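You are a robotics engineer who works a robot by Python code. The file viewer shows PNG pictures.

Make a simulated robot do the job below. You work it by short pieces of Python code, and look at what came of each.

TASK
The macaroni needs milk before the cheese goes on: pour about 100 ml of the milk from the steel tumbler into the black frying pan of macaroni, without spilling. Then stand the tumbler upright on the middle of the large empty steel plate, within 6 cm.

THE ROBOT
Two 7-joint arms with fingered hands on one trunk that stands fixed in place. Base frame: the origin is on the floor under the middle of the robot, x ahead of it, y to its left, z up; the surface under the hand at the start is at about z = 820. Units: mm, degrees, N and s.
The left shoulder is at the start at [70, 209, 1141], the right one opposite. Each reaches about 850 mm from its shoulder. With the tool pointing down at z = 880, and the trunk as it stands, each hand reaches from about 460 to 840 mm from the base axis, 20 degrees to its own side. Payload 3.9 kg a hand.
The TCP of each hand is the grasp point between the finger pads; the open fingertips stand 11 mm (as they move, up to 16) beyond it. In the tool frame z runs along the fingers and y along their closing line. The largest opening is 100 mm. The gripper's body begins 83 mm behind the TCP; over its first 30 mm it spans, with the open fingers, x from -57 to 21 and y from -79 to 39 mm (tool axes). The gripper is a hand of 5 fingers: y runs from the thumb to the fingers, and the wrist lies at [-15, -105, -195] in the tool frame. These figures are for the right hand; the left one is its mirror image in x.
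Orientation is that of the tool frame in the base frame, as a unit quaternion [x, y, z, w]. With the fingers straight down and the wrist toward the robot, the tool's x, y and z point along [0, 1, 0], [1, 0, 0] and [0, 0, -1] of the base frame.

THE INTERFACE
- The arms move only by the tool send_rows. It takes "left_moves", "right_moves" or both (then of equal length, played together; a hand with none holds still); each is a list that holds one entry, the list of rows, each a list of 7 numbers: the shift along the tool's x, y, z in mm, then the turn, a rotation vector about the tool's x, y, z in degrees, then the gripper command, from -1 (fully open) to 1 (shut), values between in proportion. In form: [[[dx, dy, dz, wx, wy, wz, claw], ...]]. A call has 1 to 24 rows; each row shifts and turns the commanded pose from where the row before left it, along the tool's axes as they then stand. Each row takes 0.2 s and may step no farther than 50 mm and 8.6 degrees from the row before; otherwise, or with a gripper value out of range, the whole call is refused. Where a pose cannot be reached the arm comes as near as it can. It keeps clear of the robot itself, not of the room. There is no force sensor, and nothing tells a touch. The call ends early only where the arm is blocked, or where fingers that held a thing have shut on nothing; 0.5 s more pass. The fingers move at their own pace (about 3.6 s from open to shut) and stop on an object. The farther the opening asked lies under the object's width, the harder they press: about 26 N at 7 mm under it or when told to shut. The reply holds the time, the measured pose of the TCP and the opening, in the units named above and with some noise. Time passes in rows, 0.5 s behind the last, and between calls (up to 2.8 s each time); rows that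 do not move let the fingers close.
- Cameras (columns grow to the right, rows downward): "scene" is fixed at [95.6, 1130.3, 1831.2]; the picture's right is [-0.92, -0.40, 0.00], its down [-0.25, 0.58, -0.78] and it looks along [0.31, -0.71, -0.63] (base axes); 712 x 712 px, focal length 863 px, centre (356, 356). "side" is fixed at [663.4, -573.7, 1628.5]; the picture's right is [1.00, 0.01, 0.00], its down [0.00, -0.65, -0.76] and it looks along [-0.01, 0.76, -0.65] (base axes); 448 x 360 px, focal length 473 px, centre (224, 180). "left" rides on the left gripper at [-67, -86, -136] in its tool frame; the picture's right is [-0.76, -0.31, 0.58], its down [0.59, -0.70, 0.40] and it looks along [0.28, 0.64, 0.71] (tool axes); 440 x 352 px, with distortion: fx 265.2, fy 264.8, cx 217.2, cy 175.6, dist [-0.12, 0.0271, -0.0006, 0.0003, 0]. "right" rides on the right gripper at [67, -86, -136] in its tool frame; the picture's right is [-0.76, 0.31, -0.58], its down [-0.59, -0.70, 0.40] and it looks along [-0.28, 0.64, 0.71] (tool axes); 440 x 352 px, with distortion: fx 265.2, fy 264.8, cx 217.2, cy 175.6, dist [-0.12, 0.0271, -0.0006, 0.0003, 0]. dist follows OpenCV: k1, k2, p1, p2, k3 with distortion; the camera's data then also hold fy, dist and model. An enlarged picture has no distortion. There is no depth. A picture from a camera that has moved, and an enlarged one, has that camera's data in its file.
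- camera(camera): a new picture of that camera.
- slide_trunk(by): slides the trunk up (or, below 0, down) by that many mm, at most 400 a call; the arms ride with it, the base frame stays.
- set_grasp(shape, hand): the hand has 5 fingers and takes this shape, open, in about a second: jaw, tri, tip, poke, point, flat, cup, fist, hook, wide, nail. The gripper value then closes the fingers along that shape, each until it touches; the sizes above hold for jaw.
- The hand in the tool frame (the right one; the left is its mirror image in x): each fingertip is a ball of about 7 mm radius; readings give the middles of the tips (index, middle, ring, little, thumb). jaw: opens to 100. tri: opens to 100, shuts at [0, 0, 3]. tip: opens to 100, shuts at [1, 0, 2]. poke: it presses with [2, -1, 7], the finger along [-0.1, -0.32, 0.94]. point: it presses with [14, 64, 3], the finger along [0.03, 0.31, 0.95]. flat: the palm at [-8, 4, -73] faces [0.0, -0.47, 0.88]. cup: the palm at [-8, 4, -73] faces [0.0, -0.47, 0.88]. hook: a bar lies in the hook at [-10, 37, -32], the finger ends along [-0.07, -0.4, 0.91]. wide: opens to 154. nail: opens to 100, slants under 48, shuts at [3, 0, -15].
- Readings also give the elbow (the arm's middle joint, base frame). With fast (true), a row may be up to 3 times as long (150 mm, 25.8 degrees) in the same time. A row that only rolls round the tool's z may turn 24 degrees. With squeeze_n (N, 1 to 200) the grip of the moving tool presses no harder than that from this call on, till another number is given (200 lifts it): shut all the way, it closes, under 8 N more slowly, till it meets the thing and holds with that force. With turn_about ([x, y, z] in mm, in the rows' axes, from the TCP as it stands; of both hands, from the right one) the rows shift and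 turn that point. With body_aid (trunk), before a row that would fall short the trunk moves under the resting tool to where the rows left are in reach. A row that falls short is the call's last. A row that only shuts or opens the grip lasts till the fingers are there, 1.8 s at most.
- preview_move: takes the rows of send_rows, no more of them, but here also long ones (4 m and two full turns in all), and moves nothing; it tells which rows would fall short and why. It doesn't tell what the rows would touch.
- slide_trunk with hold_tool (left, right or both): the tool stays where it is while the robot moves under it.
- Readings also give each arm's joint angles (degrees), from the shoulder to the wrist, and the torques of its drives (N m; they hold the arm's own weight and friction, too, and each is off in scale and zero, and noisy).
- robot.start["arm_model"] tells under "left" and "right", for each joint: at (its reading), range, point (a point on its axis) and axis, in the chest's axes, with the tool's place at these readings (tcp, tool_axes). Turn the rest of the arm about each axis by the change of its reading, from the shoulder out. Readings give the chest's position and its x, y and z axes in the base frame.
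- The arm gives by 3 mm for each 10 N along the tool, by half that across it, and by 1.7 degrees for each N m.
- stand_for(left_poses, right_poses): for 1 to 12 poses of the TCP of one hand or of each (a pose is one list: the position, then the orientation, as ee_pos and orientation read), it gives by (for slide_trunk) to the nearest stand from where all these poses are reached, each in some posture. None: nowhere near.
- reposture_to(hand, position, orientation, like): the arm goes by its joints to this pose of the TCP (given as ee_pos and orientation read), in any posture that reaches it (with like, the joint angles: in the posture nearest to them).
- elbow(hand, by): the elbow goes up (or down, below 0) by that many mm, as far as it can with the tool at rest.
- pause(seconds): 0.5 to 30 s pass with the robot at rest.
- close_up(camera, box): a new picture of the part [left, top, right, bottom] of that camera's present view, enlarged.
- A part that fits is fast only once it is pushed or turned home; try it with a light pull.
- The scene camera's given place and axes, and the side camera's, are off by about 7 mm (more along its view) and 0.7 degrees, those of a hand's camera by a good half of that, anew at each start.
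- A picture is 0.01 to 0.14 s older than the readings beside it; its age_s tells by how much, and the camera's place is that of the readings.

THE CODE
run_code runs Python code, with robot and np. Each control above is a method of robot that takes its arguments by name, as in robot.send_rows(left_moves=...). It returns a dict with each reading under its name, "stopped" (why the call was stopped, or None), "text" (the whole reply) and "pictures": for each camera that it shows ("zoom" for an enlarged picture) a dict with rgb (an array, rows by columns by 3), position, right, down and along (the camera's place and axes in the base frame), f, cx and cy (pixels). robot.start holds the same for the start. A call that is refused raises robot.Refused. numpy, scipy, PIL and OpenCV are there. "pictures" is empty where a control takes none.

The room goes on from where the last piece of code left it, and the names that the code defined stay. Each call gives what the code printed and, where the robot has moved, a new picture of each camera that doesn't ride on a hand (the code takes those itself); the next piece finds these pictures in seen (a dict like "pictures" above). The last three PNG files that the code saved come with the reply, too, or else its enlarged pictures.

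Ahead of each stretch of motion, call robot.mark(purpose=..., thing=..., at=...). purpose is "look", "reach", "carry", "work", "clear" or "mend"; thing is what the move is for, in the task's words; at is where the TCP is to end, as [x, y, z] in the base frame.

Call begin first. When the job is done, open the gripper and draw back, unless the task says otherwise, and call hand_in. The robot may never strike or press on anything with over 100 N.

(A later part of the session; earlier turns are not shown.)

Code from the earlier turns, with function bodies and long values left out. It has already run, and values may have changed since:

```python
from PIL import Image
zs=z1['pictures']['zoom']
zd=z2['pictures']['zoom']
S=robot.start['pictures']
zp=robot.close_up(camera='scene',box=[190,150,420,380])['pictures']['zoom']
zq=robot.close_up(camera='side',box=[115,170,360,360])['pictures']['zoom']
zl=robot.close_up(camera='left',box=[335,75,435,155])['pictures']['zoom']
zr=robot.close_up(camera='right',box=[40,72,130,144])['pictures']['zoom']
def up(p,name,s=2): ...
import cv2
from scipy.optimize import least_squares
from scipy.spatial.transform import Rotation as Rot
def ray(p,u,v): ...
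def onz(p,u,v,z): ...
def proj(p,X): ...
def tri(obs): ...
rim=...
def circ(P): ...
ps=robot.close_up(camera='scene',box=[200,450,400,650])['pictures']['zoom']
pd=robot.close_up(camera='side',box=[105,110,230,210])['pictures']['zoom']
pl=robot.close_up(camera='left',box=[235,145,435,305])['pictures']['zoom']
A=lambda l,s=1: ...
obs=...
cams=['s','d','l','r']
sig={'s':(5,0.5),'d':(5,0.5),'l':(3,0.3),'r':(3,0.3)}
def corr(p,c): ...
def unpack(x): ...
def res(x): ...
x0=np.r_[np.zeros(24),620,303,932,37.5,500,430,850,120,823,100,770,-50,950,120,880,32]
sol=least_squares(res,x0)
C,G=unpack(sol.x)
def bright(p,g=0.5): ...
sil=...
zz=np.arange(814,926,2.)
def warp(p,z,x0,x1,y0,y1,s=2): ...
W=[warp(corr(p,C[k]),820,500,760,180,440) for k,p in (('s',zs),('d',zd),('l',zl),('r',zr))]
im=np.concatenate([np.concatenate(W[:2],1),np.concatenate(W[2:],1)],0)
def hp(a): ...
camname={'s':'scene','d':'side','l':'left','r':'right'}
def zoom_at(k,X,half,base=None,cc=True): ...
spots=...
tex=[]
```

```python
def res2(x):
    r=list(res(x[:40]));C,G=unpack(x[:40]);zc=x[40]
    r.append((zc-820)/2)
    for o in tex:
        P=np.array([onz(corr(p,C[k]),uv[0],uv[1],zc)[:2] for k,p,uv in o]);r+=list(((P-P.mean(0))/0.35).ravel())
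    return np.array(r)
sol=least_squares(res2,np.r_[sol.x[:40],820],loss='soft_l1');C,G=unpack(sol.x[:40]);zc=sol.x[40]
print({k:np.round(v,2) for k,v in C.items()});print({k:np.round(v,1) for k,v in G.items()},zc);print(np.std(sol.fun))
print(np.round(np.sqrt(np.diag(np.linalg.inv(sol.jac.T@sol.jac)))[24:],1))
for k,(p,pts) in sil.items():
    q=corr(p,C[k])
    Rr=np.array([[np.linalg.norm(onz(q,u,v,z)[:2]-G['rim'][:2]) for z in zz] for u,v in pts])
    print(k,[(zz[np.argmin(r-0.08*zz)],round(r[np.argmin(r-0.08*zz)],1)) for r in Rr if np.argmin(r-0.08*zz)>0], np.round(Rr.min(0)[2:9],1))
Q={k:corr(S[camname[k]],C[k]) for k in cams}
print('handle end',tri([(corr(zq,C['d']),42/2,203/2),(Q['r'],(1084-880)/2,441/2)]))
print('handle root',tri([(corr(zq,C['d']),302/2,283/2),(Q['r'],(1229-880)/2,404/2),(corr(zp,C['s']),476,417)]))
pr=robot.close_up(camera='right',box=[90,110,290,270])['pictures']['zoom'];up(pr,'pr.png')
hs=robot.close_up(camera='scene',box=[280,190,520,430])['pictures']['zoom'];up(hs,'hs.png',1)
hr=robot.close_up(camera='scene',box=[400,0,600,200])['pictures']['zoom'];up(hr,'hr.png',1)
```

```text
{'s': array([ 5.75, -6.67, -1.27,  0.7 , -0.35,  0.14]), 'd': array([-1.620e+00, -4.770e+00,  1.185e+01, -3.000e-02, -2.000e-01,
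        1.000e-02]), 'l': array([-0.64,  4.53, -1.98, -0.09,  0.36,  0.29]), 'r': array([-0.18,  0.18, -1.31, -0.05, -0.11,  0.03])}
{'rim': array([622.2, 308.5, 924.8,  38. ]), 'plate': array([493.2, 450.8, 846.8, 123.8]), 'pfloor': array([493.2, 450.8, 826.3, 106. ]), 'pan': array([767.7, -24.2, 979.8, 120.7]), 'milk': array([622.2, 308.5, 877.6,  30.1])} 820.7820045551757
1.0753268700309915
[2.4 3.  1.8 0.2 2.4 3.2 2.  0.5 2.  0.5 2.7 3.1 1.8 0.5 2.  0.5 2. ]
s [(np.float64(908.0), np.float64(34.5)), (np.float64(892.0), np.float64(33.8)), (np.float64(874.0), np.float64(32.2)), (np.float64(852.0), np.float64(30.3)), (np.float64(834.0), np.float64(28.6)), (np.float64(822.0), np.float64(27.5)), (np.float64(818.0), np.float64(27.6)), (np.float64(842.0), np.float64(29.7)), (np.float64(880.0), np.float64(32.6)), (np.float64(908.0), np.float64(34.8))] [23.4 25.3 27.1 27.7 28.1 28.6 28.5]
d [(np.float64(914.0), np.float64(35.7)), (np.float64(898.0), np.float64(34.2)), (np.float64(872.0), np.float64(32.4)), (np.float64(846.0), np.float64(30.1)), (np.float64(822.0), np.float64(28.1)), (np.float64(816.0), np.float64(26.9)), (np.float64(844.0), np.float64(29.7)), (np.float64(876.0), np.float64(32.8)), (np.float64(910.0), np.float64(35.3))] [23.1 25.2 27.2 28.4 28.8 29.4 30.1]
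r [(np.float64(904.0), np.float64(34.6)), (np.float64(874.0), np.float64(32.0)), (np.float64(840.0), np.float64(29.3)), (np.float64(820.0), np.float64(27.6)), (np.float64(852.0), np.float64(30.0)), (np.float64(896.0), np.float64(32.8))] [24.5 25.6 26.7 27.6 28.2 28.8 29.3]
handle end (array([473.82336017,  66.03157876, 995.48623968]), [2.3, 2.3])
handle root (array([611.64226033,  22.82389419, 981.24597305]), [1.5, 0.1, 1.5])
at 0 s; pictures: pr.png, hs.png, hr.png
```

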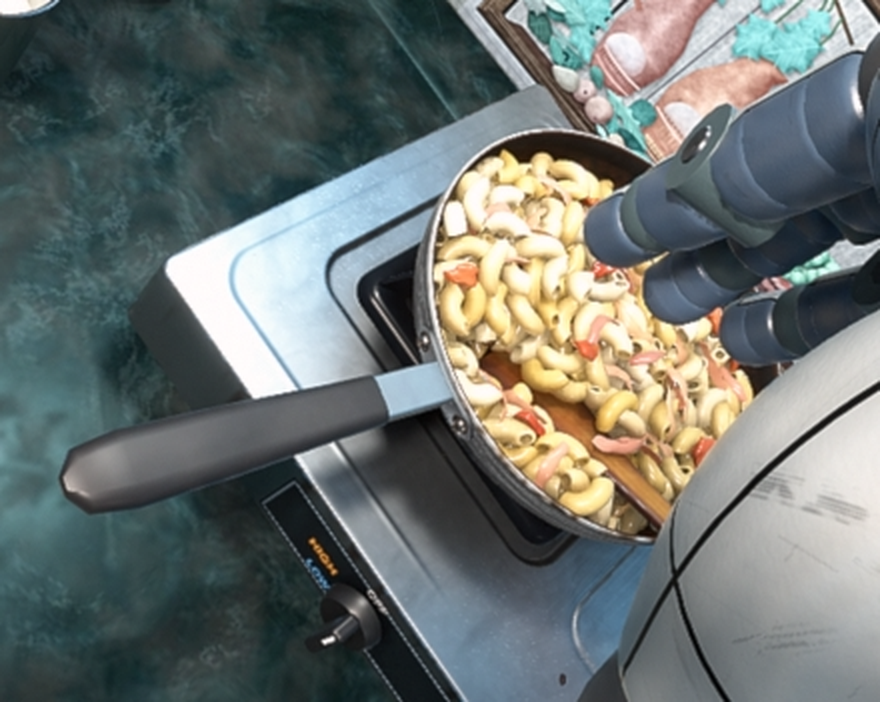

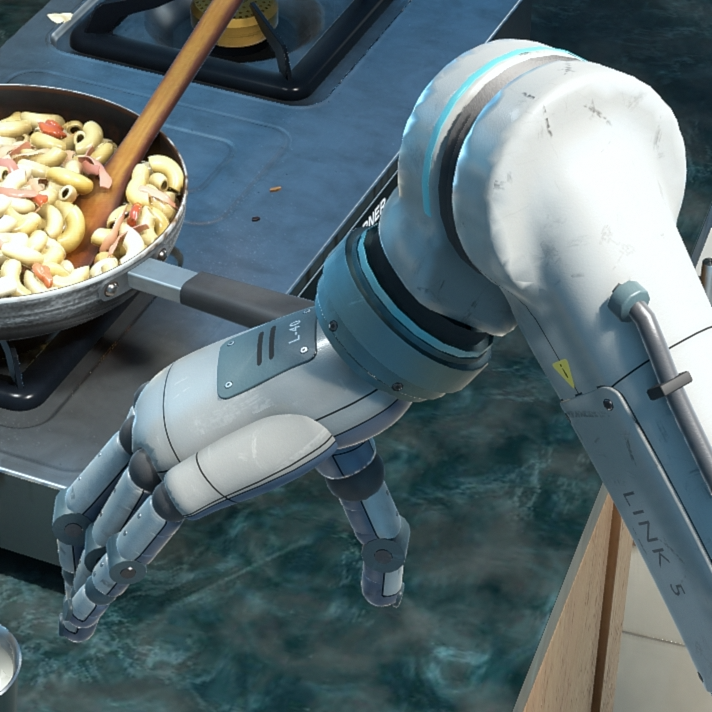

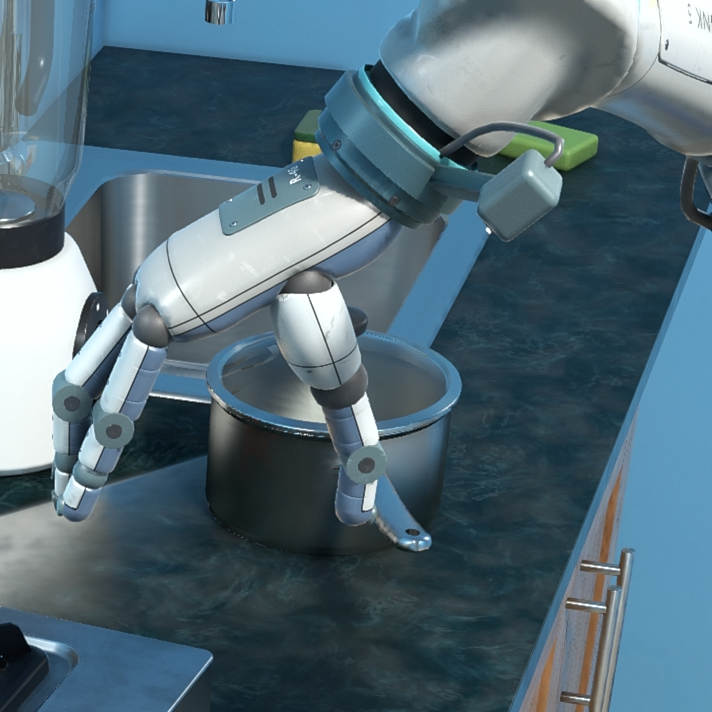

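```python
AM=robot.start['arm_model']['left']
q0m=np.array(AM['at']);PT=np.array(AM['point']);AX=np.array(AM['axis']);AX/=np.linalg.norm(AX,axis=1)[:,None];RG=np.array(AM['range'])
chest=np.array(robot.start['chest position'])
def fk(q,ch=None):
    ch=chest if ch is None else ch
    R=np.eye(3);t=np.zeros(3);pts=[];axs=[]
    for i in range(7):
        pts.append(R@PT[i]+t+ch);axs.append(R@AX[i])
        Ri=Rot.from_rotvec(AX[i]*np.radians(q[i]-q0m[i])).as_matrix()
        t=t+R@(PT[i]-Ri@PT[i]);R=R@Ri
    return R@np.array(AM['tcp'])+t+ch, R@np.array(AM['tool_axes']).T, np.array(pts),np.array(axs)
def ik(q,P,R,n=30,null=0.0):
    q=np.array(q,float)
    for _ in range(n):
        p,r,pts,axs=fk(q)
        e=np.r_[(P-p)/300,Rot.from_matrix(R@r.T).as_rotvec()]
        J=np.r_[np.cross(axs,p-pts).T/300,axs.T]
        Ji=J.T@np.linalg.inv(J@J.T+1e-4*np.eye(6))
        u=(q-RG.mean(1))/(RG[:,1]-RG[:,0])*2
        dq=Ji@e+(np.eye(7)-Ji@J)@(-null*u**3)
        q=np.clip(q+np.degrees(dq),RG[:,0],RG[:,1])
    return q,np.linalg.norm(e)
def Rg(a,th):
    a,th=np.radians([a,th])
    z=np.array([np.cos(a)*np.cos(th),np.sin(a)*np.cos(th),-np.sin(th)]);y=np.array([-np.sin(a),np.cos(a),0])
    return np.c_[np.cross(y,z),y,z]
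def slerp(R0,R1,s): return Rot.from_rotvec(Rot.from_matrix(R1@R0.T).as_rotvec()*s).as_matrix()@R0
P0=np.array(robot.start['left_ee_pos']);R0=Rot.from_quat(robot.start['left_orientation']).as_matrix()
T=np.array([622,308.3,890.])
def tilt(phi,t):
    # tilt by t toward azimuth phi
    ax=np.array([-np.sin(np.radians(phi)),np.cos(np.radians(phi)),0]);return Rot.from_rotvec(ax*np.radians(t)).as_matrix()
def sim(keys,null=0.01,q=None):
    q=q0m.copy() if q is None else np.array(q);P,R=fk(q)[:2]
    for name,P1,R1 in keys:
        mn=999;me=0
        for s in np.linspace(0,1,16)[1:]:
            q,e=ik(q,P+(P1-P)*s,slerp(R,R1,s),6,null);mn=min(mn,abs(q[5]));me=max(me,e)
        P,R=P1,R1;pts=fk(q)[2]
        print(f'{name:6s}',np.round(q),'min|q6|',round(mn),'e',round(me,3),'elb',np.round(pts[3]),'wr',np.round(pts[5]),'cam',np.round(P+R@[-67,-86,-136]))
for a,th,ap,phi in ((-45,25,-55,-90),(-55,25,-60,-90),(-35,25,-45,-90),(-60,25,-70,-100)):
    print(a,th,ap,phi)
    Rr=Rg(a,th);keys=[('pre',T-Rr[:,2]*90+[0,0,20],Rr),('grasp',T,Rr),('lift',T+[30,-30,200],Rr)]
    for t,zl_ in ((30,1100),(52,1075),(78,1040)):
        Tt=tilt(phi,t);d=np.array([np.cos(np.radians(phi)),np.sin(np.radians(phi)),0])
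        lip=d*38+[0,0,35];keys.append((f't{t}',np.array([775,0,zl_])-Tt@lip,Tt@Rg(ap,th)))
    keys+=[('up',np.array([740,90,1100]),Rg(ap,th)),('place',np.array([493,451,893]),Rg(a+15,th))]
    sim(keys)
```

```text
-45 25 -55 -90
pre    [170. 147.  33. 114.  31.  78. 172.] min|q6| 78 e 0.86 elb [ 54. 380. 907.] wr [ 349.  468. 1045.] cam [ 436.  372. 1066.]
grasp  [170. 147.  23. 106.  29.  68. 172.] min|q6| 68 e 1.046 elb [ 56. 376. 904.] wr [378. 448. 974.] cam [ 494.  315. 1008.]
lift   [170. 147.  26. 120.  14. 111. 172.] min|q6| 70 e 1.449 elb [ 55. 377. 905.] wr [ 360.  410. 1048.] cam [ 524.  285. 1208.]
t30    [138. -16.   0.  74. 164.  -6. 172.] min|q6| 6 e 2.283 elb [ 277.  131. 1327.] wr [ 589.   96. 1203.] cam [ 650.   16. 1205.]
t52    [136. -23. -17.  68. 164.  14. 172.] min|q6| 6 e 1.428 elb [ 276.  105. 1315.] wr [ 606.  125. 1243.] cam [ 650.  -25. 1179.]
t78    [134. -23. -25.  78. 164.   9. 172.] min|q6| 9 e 1.216 elb [ 281.  108. 1310.] wr [ 589.  198. 1202.] cam [ 650.  -68. 1122.]
up     [127.  35.  43.  96. 164. -32. 172.] min|q6| 2 e 1.387 elb [ 280.  359. 1271.] wr [ 533.  168. 1152.] cam [ 615.  118. 1218.]
place  [108. 117.  46. 120. 164. -21. 172.] min|q6| 21 e 1.047 elb [ -31.  475. 1087.] wr [282. 451. 962.] cam [ 368.  424. 1011.]
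-55 25 -60 -90
pre    [170. 147.  32. 105.  47.  75. 172.] min|q6| 75 e 0.613 elb [ 54. 379. 906.] wr [358. 495. 999.] cam [ 450.  404. 1066.]
grasp  [170. 147.  20. 100.  45.  64. 172.] min|q6| 64 e 0.797 elb [ 56. 375. 903.] wr [382. 456. 937.] cam [ 497.  337. 1008.]
lift   [170. 147.  25. 115.  27. 106. 172.] min|q6| 67 e 1.329 elb [ 55. 377. 904.] wr [ 367.  427. 1024.] cam [ 527.  307. 1208.]
t30    [ 42. -20. 147.  92. 164. -75.  59.] min|q6| 67 e 2.565 elb [264.  93. 960.] wr [ 445.  -86. 1182.] cam [ 653.   25. 1211.]
t52    [ 53. -14. 147.  77. 164. -81.  59.] min|q6| 76 e 0.963 elb [305. 123. 995.] wr [ 512.  -73. 1177.] cam [ 653.  -18. 1187.]
t78    [ 60. -13. 147.  64. 164. -84.  54.] min|q6| 81 e 0.667 elb [ 323.  129. 1024.] wr [ 561.  -63. 1167.] cam [ 653.  -65. 1133.]
up     [ 24. -23. 147. 114. 164. -69.  54.] min|q6| 69 e 1.291 elb [199.  82. 915.] wr [ 374.  -36. 1178.] cam [ 618.  129. 1218.]
place  [-35. -23. 147. 144. 164. -61. -16.] min|q6| 60 e 2.19 elb [-58.  82. 914.] wr [ 256.   70. 1039.] cam [ 365.  446. 1011.]
-35 25 -45 -90
pre    [170. 147.  32. 123.  14.  81. 172.] min|q6| 81 e 1.143 elb [ 54. 379. 906.] wr [ 342.  426. 1077.] cam [ 428.  339. 1066.]
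grasp  [170. 147.  23. 112.  13.  72. 172.] min|q6| 72 e 1.311 elb [ 56. 376. 904.] wr [ 375.  428. 1001.] cam [ 495.  292. 1008.]
lift   [170. 147.  25. 126.  -0. 118. 172.] min|q6| 74 e 1.592 elb [ 55. 377. 904.] wr [ 351.  388. 1068.] cam [ 525.  262. 1208.]
t30    [ 48.  -8. 147.  82. 164. -74.  87.] min|q6| 60 e 2.73 elb [298. 153. 971.] wr [ 518.  -35. 1144.] cam [ 647.   -3. 1194.]
t52    [ 53.  -7. 147.  76. 164. -77.  78.] min|q6| 75 e 0.519 elb [311. 159. 988.] wr [ 544.  -26. 1147.] cam [ 647.  -38. 1161.]
t78    [ 56.  -6. 147.  69. 164. -78.  69.] min|q6| 77 e 0.3 elb [ 319.  163. 1000.] wr [ 570.  -17. 1137.] cam [ 647.  -72. 1101.]
up     [ 29. -16. 147. 109. 164. -70.  86.] min|q6| 70 e 0.975 elb [221. 112. 914.] wr [ 403.  -38. 1156.] cam [ 612.   96. 1218.]
place  [ 123.  125.   34.  125. -164.  -38.  161.] min|q6| 38 e 3.671 elb [ -42.  456. 1037.] wr [285. 410. 963.] cam [ 374.  403. 1011.]
-60 25 -70 -100
pre    [170. 147.  30. 101.  54.  74. 172.] min|q6| 74 e 0.535 elb [ 54. 378. 906.] wr [362. 502. 973.] cam [ 459.  418. 1066.]
grasp  [170. 147.  18.  98.  53.  63. 172.] min|q6| 63 e 0.695 elb [ 56. 374. 902.] wr [384. 455. 917.] cam [ 500.  348. 1008.]
lift   [170. 147.  25. 113.  33. 104. 172.] min|q6| 66 e 1.276 elb [ 55. 376. 904.] wr [ 371.  433. 1011.] cam [ 530.  318. 1208.]
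t30    [131.   3.  17.  65. 164.   8. 172.] min|q6| 1 e 2.524 elb [ 305.  218. 1308.] wr [ 621.  144. 1213.] cam [ 659.   46. 1211.]
t52    [134. -15.  -1.  64. 164.  10. 172.] min|q6| 8 e 0.858 elb [ 290.  136. 1314.] wr [ 613.   93. 1225.] cam [ 652.    3. 1187.]
t78    [133. -23. -18.  68. 164.  10. 172.] min|q6| 10 e 0.887 elb [ 286.  105. 1302.] wr [ 612.  131. 1216.] cam [ 644.  -43. 1133.]
up     [125.  36.  42.  81. 164.   4. 172.] min|q6| 2 e 0.89 elb [ 284.  361. 1262.] wr [ 584.  233. 1172.] cam [ 627.  150. 1218.]
place  [120.  21. -42. 110. 161. -98. -48.] min|q6| 0 e 1.077 elb [ 306.  333. 1252.] wr [289. 506. 962.] cam [ 365.  457. 1011.]
at 0 s; pictures: none, as the robot has not moved
```

```python
rng=np.random.default_rng(0)
def ik(q,P,R,n=30,null=0.0):
    q=np.array(q,float)
    for _ in range(n):
        p,r,pts,axs=fk(q)
        e=np.r_[(P-p)/300,Rot.from_matrix(R@r.T).as_rotvec()]
        if null==0 and np.linalg.norm(e)<1e-5:break
        J=np.r_[np.cross(axs,p-pts).T/300,axs.T]
        Ji=J.T@np.linalg.inv(J@J.T+1e-4*np.eye(6))
        u=(q-RG.mean(1))/(RG[:,1]-RG[:,0])*2
        dq=Ji@e+(np.eye(7)-Ji@J)@(-null*u**3)
        dq*=min(1,0.3/max(1e-9,np.abs(dq).max()))
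        q=np.clip(q+np.degrees(dq),RG[:,0],RG[:,1])
    return q,np.linalg.norm(e)
for a in (-20,-45,-70):
    sols=[]
    for i in range(70):
        q,e=ik(rng.uniform(RG[:,0],RG[:,1]),T,Rg(a,25),50)
        if e<1e-3: sols.append(q)
    print(a)
    for q in sorted(sols,key=lambda q:(np.sign(q[5]),q[0]))[::2]: print('  ',np.round(q),np.round(fk(q)[2][3]))
```

```text
-20
   [ 118.  -22.  -24.  113. -149.  -62.  -59.] [ 323.  112. 1242.]
   [ 13.  60. 147. 114. -30.  67. -43.] [130. 452. 994.]
   [ 39.  70. 116. 114. -28.  70. -30.] [ 157.  471. 1053.]
   [ 47.  71. 107. 114. -28.  70. -27.] [ 163.  473. 1064.]
   [ 81.  71.  69. 114. -26.  72. -17.] [ 188.  472. 1111.]
   [ 95.  68.  53. 114. -25.  73. -11.] [ 201.  467. 1134.]
   [110.  61.  35. 113. -23.  73.  -3.] [ 222.  454. 1169.]
   [117. -23. -24. 113.  -2.  61.  89.] [ 322.  108. 1240.]
   [121.  48.  18. 113. -19.  73.  12.] [ 254.  418. 1218.]
   [124.  -4. -12. 113.  -6.  66.  67.] [ 325.  196. 1276.]
   [125.   1. -10. 113.  -7.  67.  61.] [ 323.  220. 1280.]
   [126.  17.  -2. 113. -11.  70.  44.] [ 309.  295. 1279.]
-45
   [  12.  -10. -147.  107. -129.  -68.   45.] [154. 174. 866.]
   [126.  21. -13. 107. 164. -65. -79.] [ 303.  318. 1273.]
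   [ 19.  76. 139. 107. -13.  24. -28.] [ 120.  484. 1062.]
   [ 22.  77. 135. 107. -15.  24. -25.] [ 122.  485. 1068.]
   [ 68.  80.  85. 107. -28.  27.  -5.] [ 141.  488. 1108.]
   [102. -23. -46. 107. -38.  87. 101.] [ 342.  116. 1177.]
   [103. -22. -44. 107. -39.  87. 100.] [ 343.  123. 1184.]
   [118.  70.  26. 107. -42.  34.  20.] [ 178.  476. 1168.]
   [120.   2. -24. 107. -48.  76.  79.] [ 333.  232. 1258.]
-70
   [ 20.  69. 147.  88. -38. -25.   9.] [ 133.  472. 1038.]
   [ 21.  70. 145.  88. -36. -24.   8.] [ 134.  473. 1041.]
   [ 21.  70. 145.  88. -36. -24.   8.] [ 134.  474. 1041.]
   [ 47.  76. 112.  88.  -5. -20. -17.] [ 148.  482. 1082.]
   [  87.  -15.  -64.   88. -164. -115.   -8.] [ 354.  163. 1113.]
   [103.  72.  44.  88.  49. -24. -55.] [ 179.  477. 1143.]
   [109.   4. -35.  88. 157. -94. -38.] [ 348.  248. 1210.]
   [111.  69.  32.  88.  61. -28. -61.] [ 190.  472. 1159.]
   [121.  31. -12.  88. 120. -66. -60.] [ 292.  365. 1241.]
   [ 25.  71. 140.  88. 138.  23. 172.] [ 136.  476. 1050.]
   [  28.   -4. -135.   88.   14.  100.  153.] [224. 212. 895.]
   [ 46.  76. 113.  88. 164.  20. 154.] [ 147.  482. 1081.]
   [ 46.  76. 113.  88. 164.  20. 154.] [ 147.  482. 1081.]
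   [ 76. -18. -77.  88. -50. 119. 103.] [ 343.  146. 1067.]
   [  96.   74.   53.   88. -150.   22.  119.] [ 173.  480. 1132.]
   [120.  26. -16.  88. -92.  71.  84.] [ 306.  343. 1242.]
   [ 121.   58.   13.   88. -116.   38.   93.] [ 220.  451. 1196.]
   [ 123.   41.   -4.   88. -101.   55.   86.] [ 267.  400. 1232.]
at 0 s; pictures: none, as the robot has not moved
```

```python
TC=G['rim'][:2].copy()
zl6=zoom_at('l',np.r_[TC,915],32);zr6=zoom_at('r',np.r_[TC,915],30)
def ring(c,z,r,n=120):
    t=np.linspace(0,2*np.pi,n);return np.c_[c[0]+r*np.cos(t),c[1]+r*np.sin(t),np.full(n,z)]
def over(p,q,curves,name,s=2,g=1.0,dots=True):
    a=cv2.resize(bright(p,g),None,fx=s,fy=s,interpolation=cv2.INTER_CUBIC)
    for X,col in curves:
        for u,v in proj(q,X): 
            if abs(u)<1e4 and abs(v)<1e4: cv2.circle(a,(int(round(u*s-0.5)),int(round(v*s-0.5))),1,col,-1)
    Image.fromarray(a).save(name)
for p,k,n in ((zl6,'l','a.png'),(zr6,'r','b.png')):
    over(p,corr(p,C[k]),[(ring(TC,924.8,38,60),(255,0,0)),(ring(TC,877.6,30.1,60),(0,160,0)),(ring(TC,875.7,31.5,60),(0,0,255))],n,3,1.5)
# spoon line from two planes
qs,qd=corr(zp,C['s']),corr(zq,C['d'])
o,d1=ray(qd,500/2,480/2);_,d2=ray(qd,494/2,718/2);nrm=np.cross(d1,d2)
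for uv in ((537,92),(470,195),(420,275)):
    o2,d=ray(qs,*uv);print('spoon',np.round(o2+d*((o-o2)@nrm)/(d@nrm)))
qr=corr(pr,C['r'])
print(tri([(qd,465/2,251/2),(qr,461/2,274/2),(qs,323,410)]))
print(tri([(qd,549/2,352/2),(qr,587/2,349/2),(qs,320,333)]))
print(tri([(qd,633/2,308/2),(qr,601/2,270/2),(qs,224,337)]))
print(tri([(qd,680/2,285/2),(qs,174,349)]))
print(tri([(qd,520/2,203/2),(qr,470/2,188/2)]))
print(tri([(qd,580/2,300/2),(qr,608/2,290/2)]))
print(tri([(qd,550/2,234/2),(qr,510/2,222/2)]))
```

```text
spoon [ 697. -258. 1025.]
spoon [ 702. -168.  998.]
spoon [ 707. -104.  978.]
(array([694.55815251,  47.78761766, 979.24583149]), [0.5, 0.7, 1.0])
(array([733.04099348, -21.72863998, 979.68796408]), [1.2, 0.4, 0.8])
(array([778.199144  ,   6.41155737, 981.02318104]), [0.6, 1.9, 1.7])
(array([803.46067688,  24.49136268, 978.89924205]), [0.6, 0.6])
(array([725.68503366,  80.14965982, 984.98191593]), [2.5, 2.5])
(array([ 749.69839252,   -3.87045079, 1000.01565782]), [0.9, 0.9])
(array([738.86896706,  55.79035827, 983.48535355]), [0.1, 0.1])
at 0 s; pictures: a.png, b.png
```

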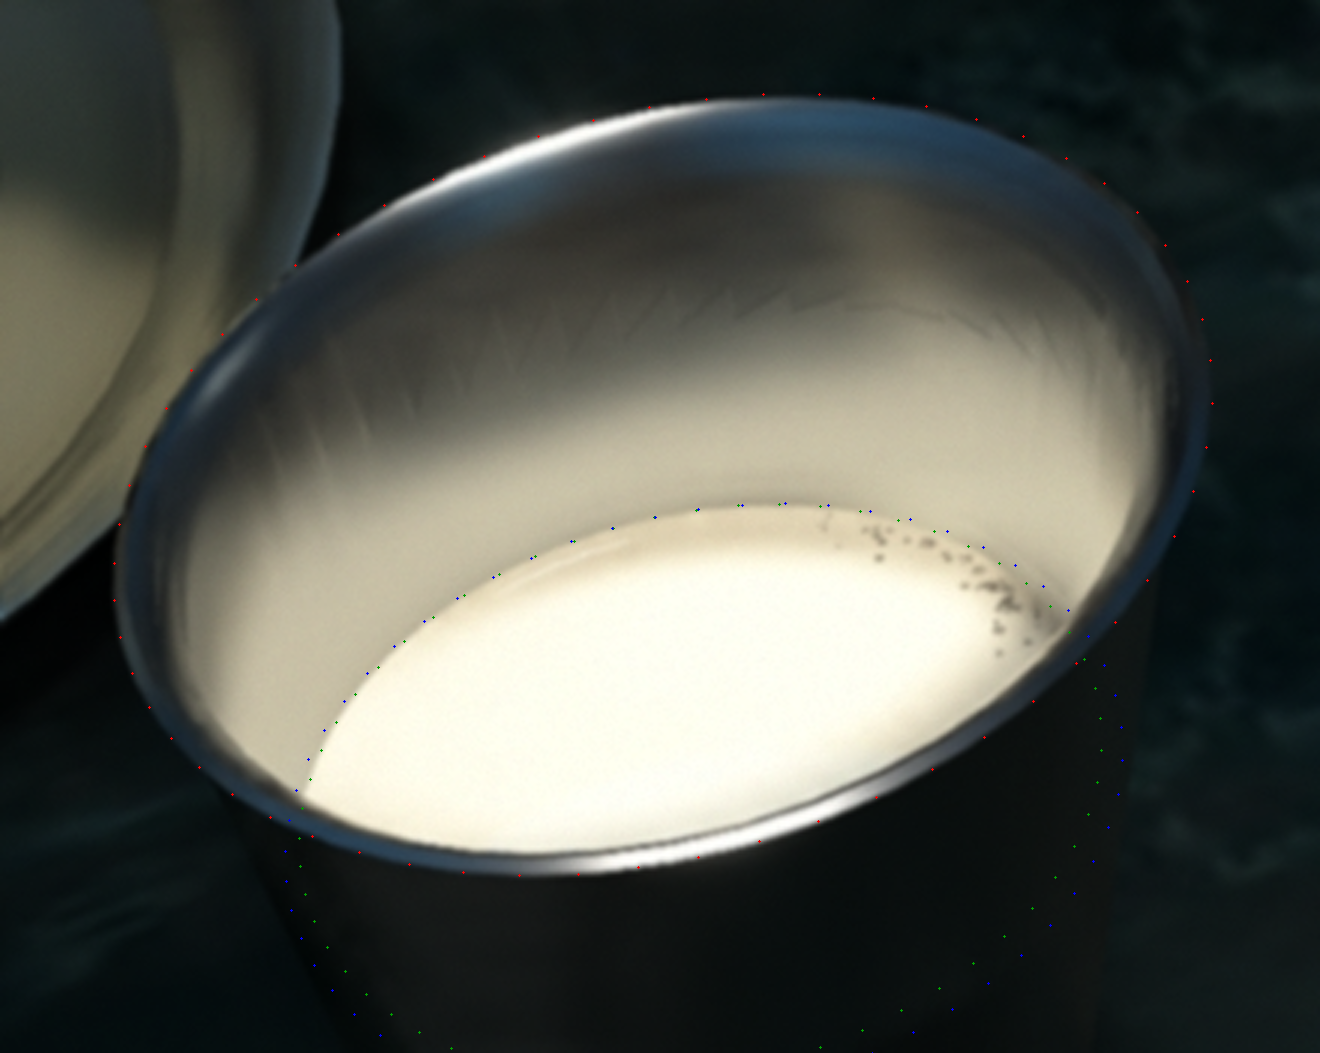

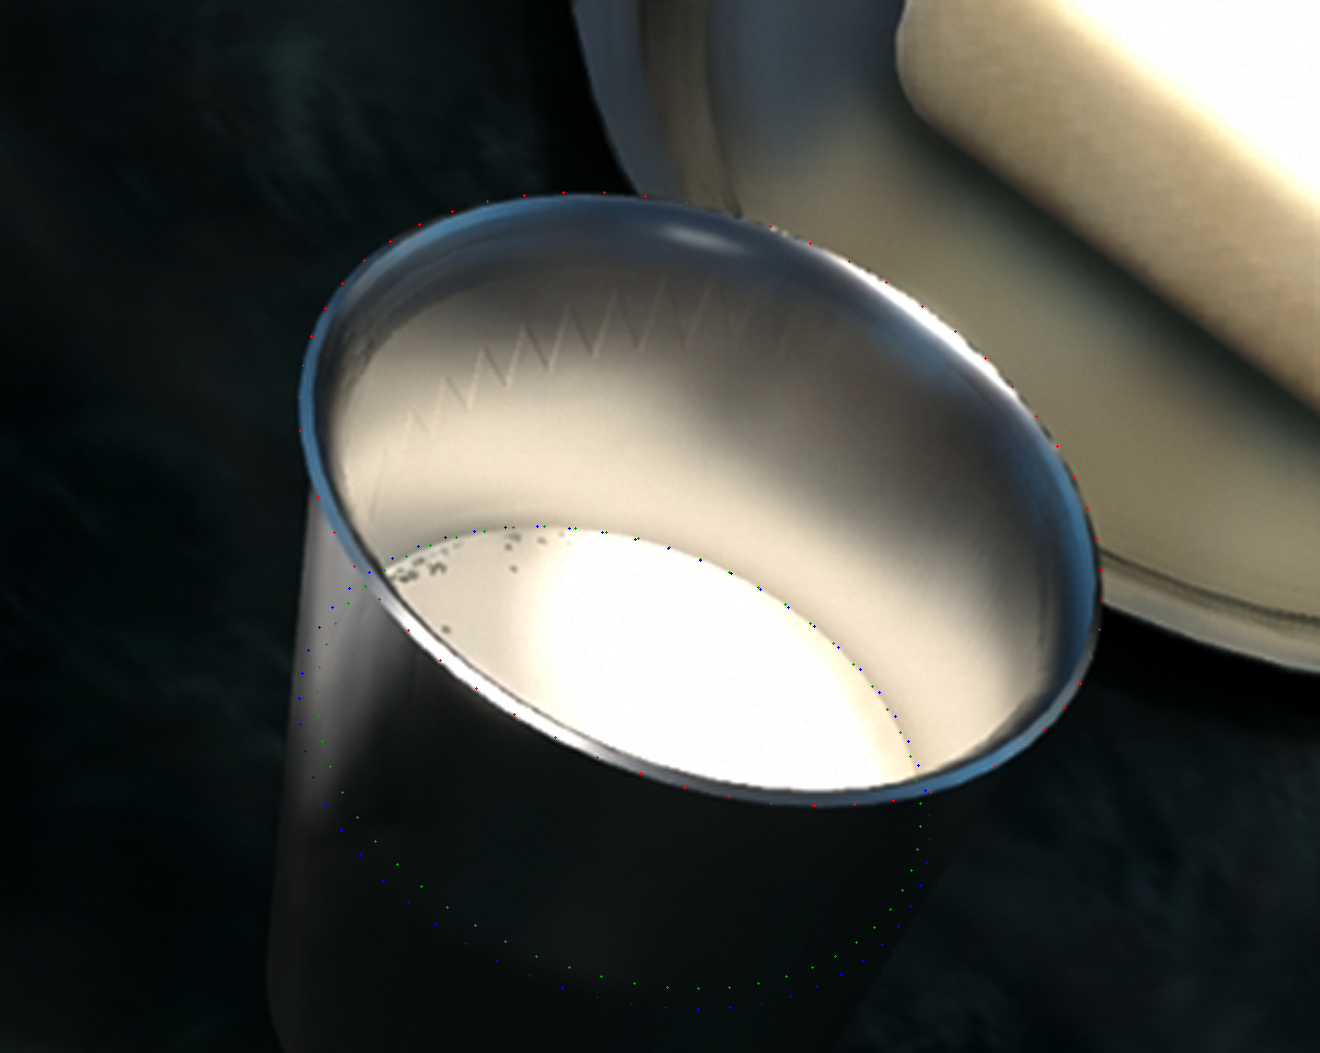

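```python
ql6,qr6=corr(zl6,C['l']),corr(zr6,C['r'])
print(tri([(ql6,879.5/3,558.5/3),(qr6,513.5/3,569.5/3)]),tri([(ql6,999.5/3,653.5/3),(qr6,446.5/3,630.5/3)]))
def mkvox(wall=2,floor=3,H=104.5):
    g=np.arange(-38,38,0.5)+.25;h=np.arange(floor,H,0.5)+.25
    X,Y,Z=np.meshgrid(g,g,h,indexing='ij')
    ri=np.interp(Z,[0,94,H],[27.8-wall,35.6-wall,38-wall*0.75])
    m=X**2+Y**2<ri**2;return X[m],Z[m],38-wall*0.75,H
for wall,fl,lev in((2,2,56.2),(2,4,56.2),(1,1.5,55),(2,7,56.2)):
    Xv,Zv,rl,H=mkvox(wall,fl);V0=(Zv<lev).sum()*.125/1000
    print(wall,fl,'V0',round(V0),[(t,round(V0-((Zv-H)*np.cos(np.radians(t))-(Xv-rl)*np.sin(np.radians(t))<0).sum()*.125/1000)) for t in (52,55,58,62,66,70,73,75,76,77,78,80,82)])
a,th=-35,24
Rr=Rg(a,th);Ppre=T-Rr[:,2]*125+[0,0,45]
for seed in ([60,78,95,110,-20,45,-20],[85,80,70,110,-20,45,-20],[40,75,120,110,-20,45,-20]):
    qp,e=ik(seed,Ppre,Rr,80);print('pre',np.round(Ppre),np.round(qp),e,np.round(fk(qp)[2][3]))
    print([np.round(fk(q0m+(qp-q0m)*s)[0]).astype(int).tolist() for s in np.linspace(0,1,11)])
    keys=[('grasp',T,Rr),('lift',T+[30,-30,200],Rr)];phi=-90
    for t,zl_ in ((30,1100),(55,1065),(77,1030)):
        Tt=tilt(phi,t);d=np.array([np.cos(np.radians(phi)),np.sin(np.radians(phi)),0])
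        lip=d*38+[0,0,35];keys.append((f't{t}',np.array([778,-10,zl_])-Tt@lip,Tt@Rr))
    keys+=[('up',np.array([740,90,1100]),Rr),('place',np.array([493,451,893]),Rg(a+15,th))]
    sim(keys,q=qp,null=0.003)
```

```text
(array([592.00754733, 298.10663346, 940.63203518]), [2.6, 2.6]) (array([582.02115952, 293.93743371, 939.42517443]), [1.7, 1.7])
2 2 V0 135 [(52, -12), (55, 3), (58, 19), (62, 43), (66, 67), (70, 88), (73, 103), (75, 111), (76, 115), (77, 119), (78, 123), (80, 129), (82, 133)]
2 4 V0 131 [(52, -12), (55, 3), (58, 19), (62, 43), (66, 65), (70, 86), (73, 100), (75, 108), (76, 112), (77, 116), (78, 119), (80, 125), (82, 129)]
1 1.5 V0 143 [(52, -13), (55, 3), (58, 21), (62, 46), (66, 71), (70, 93), (73, 109), (75, 118), (76, 122), (77, 126), (78, 129), (80, 136), (82, 141)]
2 7 V0 125 [(52, -12), (55, 3), (58, 19), (62, 42), (66, 63), (70, 83), (73, 96), (75, 104), (76, 107), (77, 111), (78, 114), (80, 119), (82, 123)]
pre [528. 374. 986.] [ 62. 108.  97. 130. -12.  31. -15.] 6.907911907778506e-08 [  17.  492. 1172.]
[[401, 445, 1168], [416, 488, 1145], [431, 528, 1133], [447, 558, 1131], [467, 575, 1135], [491, 573, 1139], [516, 554, 1135], [537, 519, 1119], [550, 473, 1087], [548, 422, 1042], [528, 374, 986]]
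grasp  [ 61.  78.  90. 111. -27.  44. -12.] min|q6| 32 e 0.0 elb [ 147.  485. 1098.] wr [411. 328. 956.] cam [ 493.  293. 1007.]
lift   [ 85.  78.  98. 116.  15.  56. -53.] min|q6| 44 e 0.0 elb [ 159.  484. 1137.] wr [ 441.  298. 1156.] cam [ 523.  263. 1207.]
t30    [ 95.  21.  85.  76.  -3.  81. -73.] min|q6| 59 e 0.0 elb [ 349.  283. 1164.] wr [ 567.   25. 1155.] cam [ 649.  -31. 1182.]
t55    [100.  15.  73.  72.  -7.  86. -87.] min|q6| 82 e 0.0 elb [ 353.  254. 1183.] wr [ 567.   -2. 1130.] cam [ 649.  -63. 1131.]
t77    [102.   7.  63.  68. -10.  89. -98.] min|q6| 86 e 0.0 elb [ 355.  219. 1188.] wr [ 567.  -27. 1093.] cam [ 649.  -84. 1071.]
up     [ 91.  39.  93.  94.   4.  74. -50.] min|q6| 74 e 0.0 elb [ 312.  368. 1146.] wr [ 529.  110. 1166.] cam [ 611.   75. 1217.]
place  [ 71. 106.  72. 124. -40.  46.   2.] min|q6| 46 e 0.0 elb [  16.  494. 1149.] wr [284. 415. 959.] cam [ 372.  403. 1010.]
pre [528. 374. 986.] [ 88. 109.  75. 130.  -3.  31. -31.] 4.01597516246933e-07 [   5.  491. 1135.]
[[401, 445, 1168], [417, 484, 1145], [434, 520, 1133], [454, 546, 1128], [477, 559, 1128], [502, 556, 1128], [526, 537, 1121], [544, 504, 1103], [552, 462, 1074], [548, 417, 1033], [528, 374, 986]]
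grasp  [ 86.  77.  63. 111. -29.  46.  -5.] min|q6| 32 e 0.0 elb [ 160.  484. 1121.] wr [411. 328. 956.] cam [ 493.  293. 1007.]
lift   [110.  77.  71. 116.  16.  53. -46.] min|q6| 46 e 0.0 elb [ 159.  484. 1162.] wr [ 441.  298. 1156.] cam [ 523.  263. 1207.]
t30    [108.  18.  67.  76.  10.  76. -60.] min|q6| 56 e 0.0 elb [ 343.  271. 1215.] wr [ 567.   24. 1155.] cam [ 649.  -31. 1182.]
t55    [111.  10.  57.  72.   7.  81. -75.] min|q6| 76 e 0.0 elb [ 345.  233. 1228.] wr [ 567.   -2. 1130.] cam [ 649.  -63. 1131.]
t77    [111.   1.  48.  68.   5.  84. -88.] min|q6| 81 e 0.0 elb [ 346.  193. 1224.] wr [ 567.  -27. 1093.] cam [ 649.  -84. 1071.]
up     [104.  38.  76.  94.  11.  69. -39.] min|q6| 69 e 0.0 elb [ 308.  364. 1194.] wr [ 529.  110. 1166.] cam [ 611.   75. 1217.]
place  [ 93. 110.  54. 124. -36.  43.  -7.] min|q6| 43 e 0.0 elb [  -4.  488. 1119.] wr [284. 415. 959.] cam [ 372.  403. 1010.]
pre [528. 374. 986.] [ 39. 110. 117. 130. -22.  32.  -0.] 4.659647709452383e-06 [  33.  488. 1207.]
[[401, 445, 1168], [415, 493, 1144], [425, 537, 1131], [437, 573, 1131], [452, 593, 1138], [474, 594, 1147], [500, 575, 1148], [525, 538, 1135], [543, 487, 1102], [546, 430, 1051], [528, 374, 986]]
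grasp  [ 39.  77. 115. 111. -25.  43. -19.] min|q6| 33 e 0.0 elb [ 136.  484. 1077.] wr [411. 328. 956.] cam [ 493.  293. 1007.]
lift   [ 66.  76. 119. 116.  14.  58. -58.] min|q6| 43 e 0.0 elb [ 161.  483. 1115.] wr [ 441.  298. 1156.] cam [ 523.  263. 1207.]
t30    [ 86.  20.  98.  76. -12.  84. -81.] min|q6| 62 e 0.0 elb [ 350.  282. 1125.] wr [ 567.   25. 1155.] cam [ 649.  -31. 1182.]
t55    [ 92.  16.  85.  72. -16.  88. -95.] min|q6| 84 e 0.0 elb [ 355.  261. 1148.] wr [ 567.   -2. 1130.] cam [ 649.  -63. 1131.]
t77    [  95.   10.   74.   68.  -19.   90. -106.] min|q6| 88 e 0.0 elb [ 358.  231. 1157.] wr [ 567.  -27. 1093.] cam [ 649.  -84. 1071.]
up     [ 82.  38. 104.  94.  -1.  77. -57.] min|q6| 77 e 0.0 elb [ 313.  364. 1112.] wr [ 529.  110. 1166.] cam [ 611.   75. 1217.]
place  [ 56. 105.  85. 124. -42.  48.   6.] min|q6| 48 e 0.0 elb [  28.  495. 1165.] wr [284. 415. 959.] cam [ 372.  403. 1010.]
at 0 s; pictures: none, as the robot has not moved
```

```python
def show(r):
    global last
    last=r
    print(r['stopped'],'t',r['t'],'pos',r['left_ee_pos'],'q',r['left_orientation'],'gap',r['left_finger_gap'])
    print(' tips',r['left_fingertips']);print(' j',r['left_joint angles'],'tq',r['left_joint torques'],'elb',r['left_elbow'],'chest',r['chest position'])
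def pose(r): return np.array(r['left_ee_pos'],float),Rot.from_quat(r['left_orientation']).as_matrix()
Rgr=Rg(-35,24)
Ppre=T-Rgr[:,2]*112+[0,0,38]
qp,e=ik([60,100,95,125,-15,33,-15],Ppre,Rgr,80);print(Ppre,np.round(qp))
robot.mark(purpose='reach',thing='steel tumbler',at=T.tolist())
r=robot.reposture_to(hand='left',position=Ppre.tolist(),orientation=Rot.from_matrix(Rgr).as_quat().tolist(),like=qp.tolist());show(r)
L1=robot.camera(camera='left')['pictures']['left']
def corr_l(p):
    # carry the start correction of the left camera in its own axes
    B0=np.c_[S['left']['right'],S['left']['down'],S['left']['along']];B=np.c_[p['right'],p['down'],p['along']]
    M=B@B0.T;return corr(p,np.r_[M@C['l'][:3],M@C['l'][3:]])
over(L1,corr_l(L1),[(ring(TC,924.8,38,60),(255,0,0)),(ring(TC,822,27.7,40),(0,255,0))],'a.png',2)
```

```text
[538.18674553 366.98667258 973.55450402] [ 62. 105.  96. 128. -15.  33. -14.]
None t 4.3 pos [538.1, 368.0, 972.3] q [0.254, 0.801, -0.164, 0.517] gap 99.7
 tips [[-6.3, 54.7, -0.3], [10.3, 56.8, 3.7], [28.3, 58.3, -0.2], [42.9, 53.9, -20.8], [-0.3, -58.2, 2.9]]
 j [62.4, 104.7, 95.3, 128.3, -15.0, 32.7, -14.5] tq [2.85, 7.0, 11.81, 1.27, -0.53, -0.06, 0.04] elb [29.8, 496.9, 1163.4] chest [-0.4, 0.5, 1140.0]
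at 4 s; pictures: scene, side, a.png
```

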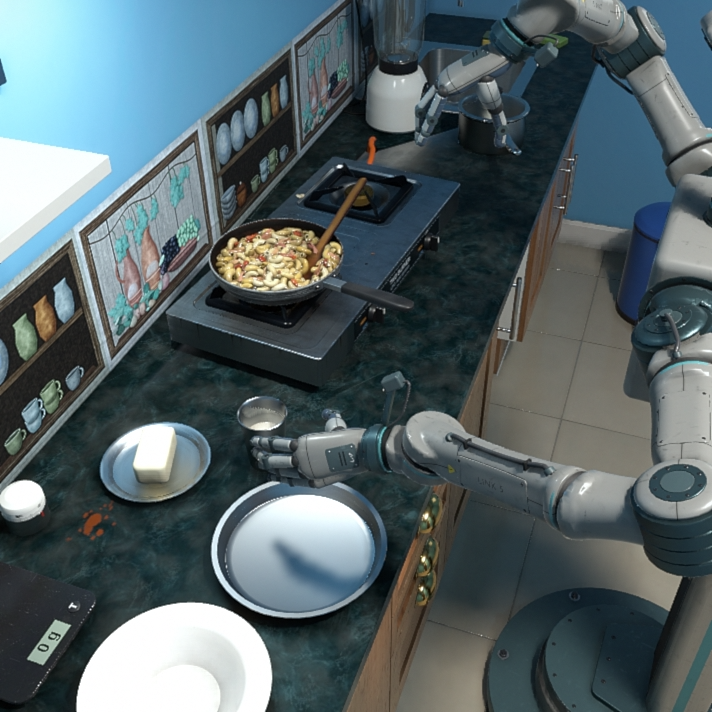

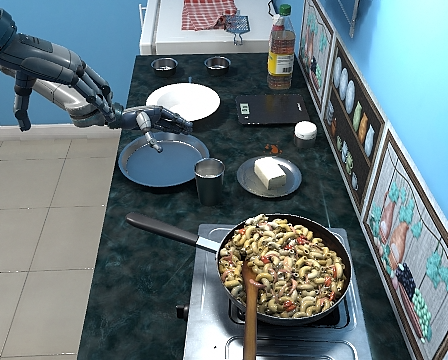

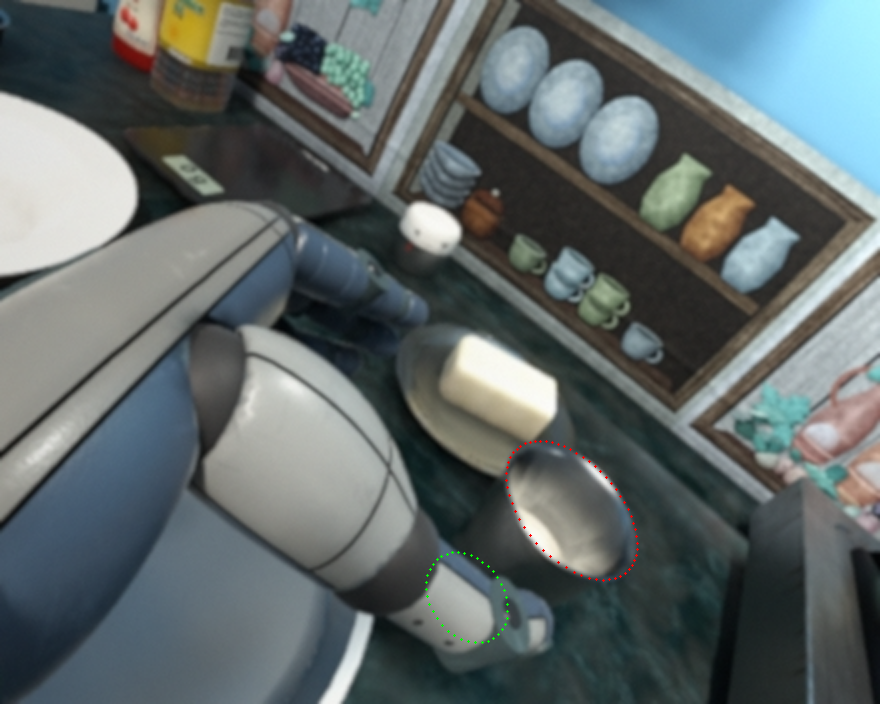

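```python
cmdP,cmdR=Ppre.copy(),Rgr.copy()
def mkrows(poses,P=None,R=None):
    P=cmdP if P is None else P;R=cmdR if R is None else R;rows=[]
    for P1,R1,g in poses:
        rows.append([float(v) for v in np.r_[R.T@(P1-P),np.degrees(Rot.from_matrix(R.T@R1).as_rotvec()),g]]);P,R=P1,R1
    return rows
def go(poses,**kw):
    global cmdP,cmdR
    r=robot.send_rows(left_moves=[mkrows(poses)],**kw);cmdP,cmdR=np.array(poses[-1][0]),poses[-1][1];show(r)
    p,R=pose(r);print(' err',np.round(p-cmdP,1),np.round(np.degrees(Rot.from_matrix(R@cmdR.T).as_rotvec()),2));return r
ease=lambda s:s*s*(3-2*s)
def bez(pts,s):
    pts=[np.array(p,float) for p in pts]
    while len(pts)>1:pts=[a+(b-a)*s for a,b in zip(pts,pts[1:])]
    return pts[0]
Pg=np.r_[TC,892.]
path=[(bez([Ppre,Pg-Rgr[:,2]*55,Pg],ease(s)),Rgr,-1) for s in np.linspace(0,1,9)[1:]]
print(robot.preview_move(left_moves=[mkrows(path)])['text'])
r=go(path)
def look(X,hs=75,hd=55,hr=55):
    a=zoom_at('s',X,hs);b=zoom_at('d',X,hd)
    l=robot.camera(camera='left')['pictures']['left'];rr=robot.camera(camera='right')['pictures']['right'];c=zoom_at('r',X,hr,base=rr)
    return a,b,l,c
def mosaic(ps,name,g=0.8):
    ims=[cv2.resize(bright(p,g),(int(p['rgb'].shape[1]*600/p['rgb'].shape[0]),600),interpolation=cv2.INTER_CUBIC) for p in ps]
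    Image.fromarray(np.concatenate(ims,1)).save(name)
V=look(Pg);mosaic(V[:2],'a.png');mosaic(V[2:],'b.png')
```

```text
every row is in reach
left fingertips at the last pose, as now bent (base frame): [[656.0, 352.0, 898.0], [654.0, 356.0, 880.0], [646.0, 363.0, 866.0], [623.0, 374.0, 861.0], [591.0, 259.0, 891.0]]
None t 6.3 pos [621.9, 308.9, 891.0] q [0.253, 0.8, -0.165, 0.518] gap 99.7
 tips [[-6.3, 54.7, -0.3], [10.3, 56.8, 3.7], [28.3, 58.3, -0.2], [42.9, 53.9, -20.8], [-0.3, -58.2, 2.9]]
 j [62.6, 78.4, 89.1, 111.1, -26.4, 44.1, -12.2] tq [6.39, 4.86, 13.32, 1.74, -0.75, 0.12, 0.04] elb [146.5, 486.8, 1098.5] chest [-0.4, 0.4, 1140.0]
 err [-0.3  0.4 -1. ] [-0.02  0.16 -0.17]
at 6 s; pictures: scene, side, a.png, b.png
```

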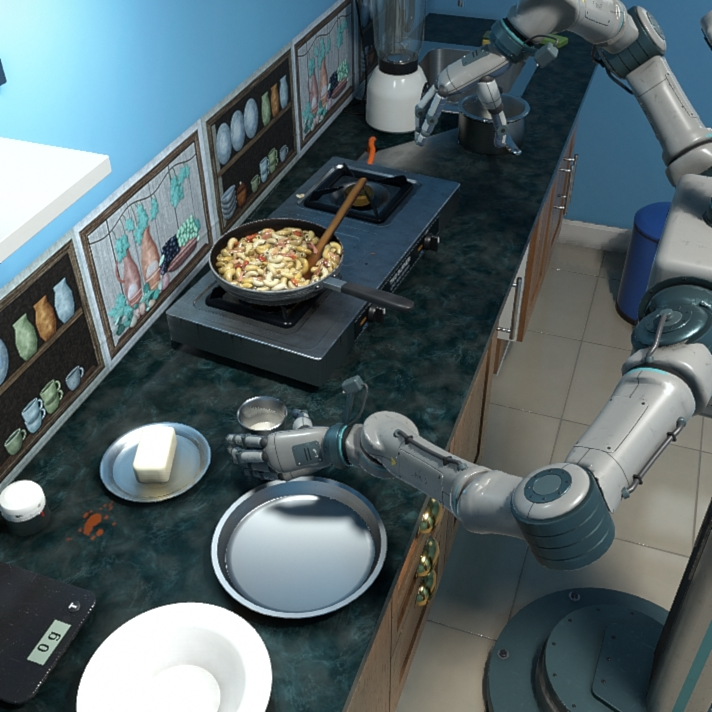

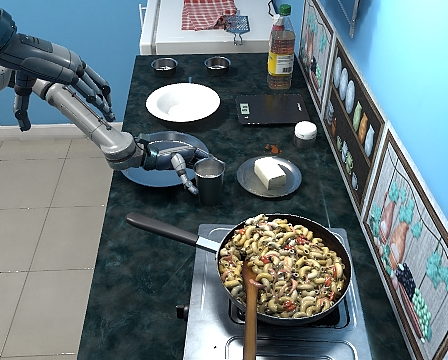

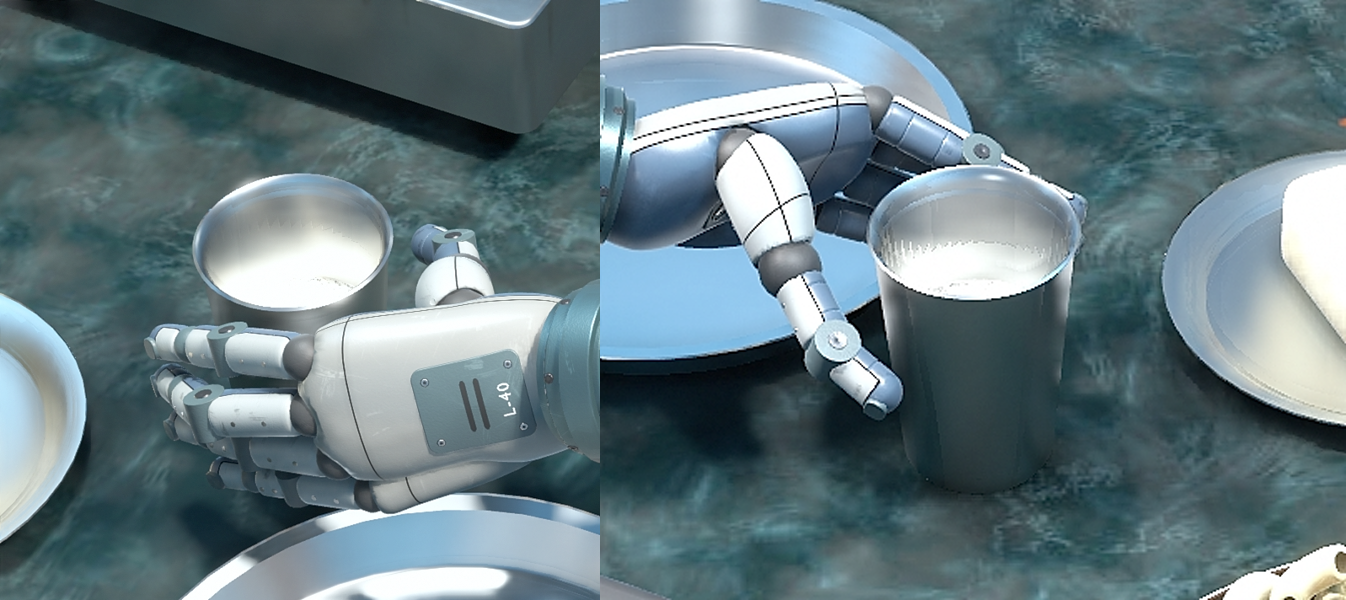

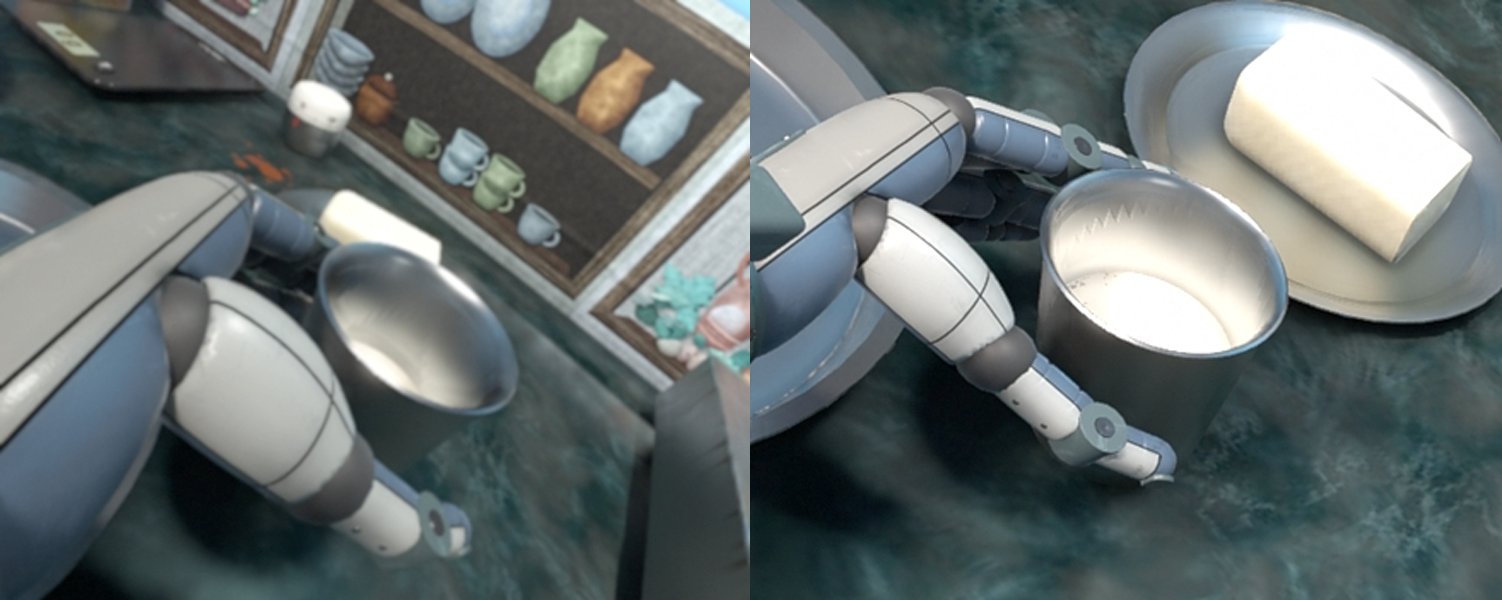

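```python
GR=-0.16
r=go([(Pg,Rgr,GR)],squeeze_n=20)
V=look(Pg)
cur=[(ring(TC,924.8,38,60),(255,0,0)),(ring(TC,822,27.7,40),(0,255,0))]
over(V[0],corr(V[0],C['s']),cur,'a.png',1,0.8);over(V[1],corr(V[1],C['d']),cur,'b.png',2,0.7);over(V[3],corr(V[3],C['r']),cur,'c.png',2,0.7)
```

```text
None t 7.7 pos [621.2, 309.9, 893.1] q [0.251, 0.8, -0.165, 0.519] gap 66.3
 tips [[-6.1, 42.1, 3.5], [10.8, 39.1, 4.7], [27.8, 38.8, 1.1], [42.7, 39.2, -13.8], [-0.5, -38.5, 3.0]]
 j [62.6, 78.5, 89.1, 111.1, -26.3, 43.9, -12.1] tq [6.74, 4.98, 12.6, 1.6, -0.75, 0.04, 0.03] elb [146.0, 487.4, 1101.2] chest [-0.4, 0.5, 1140.0]
 err [-1.   1.4  1.1] [-0.17  0.11  0.03]
at 8 s; pictures: scene, side, a.png, b.png, c.png
```

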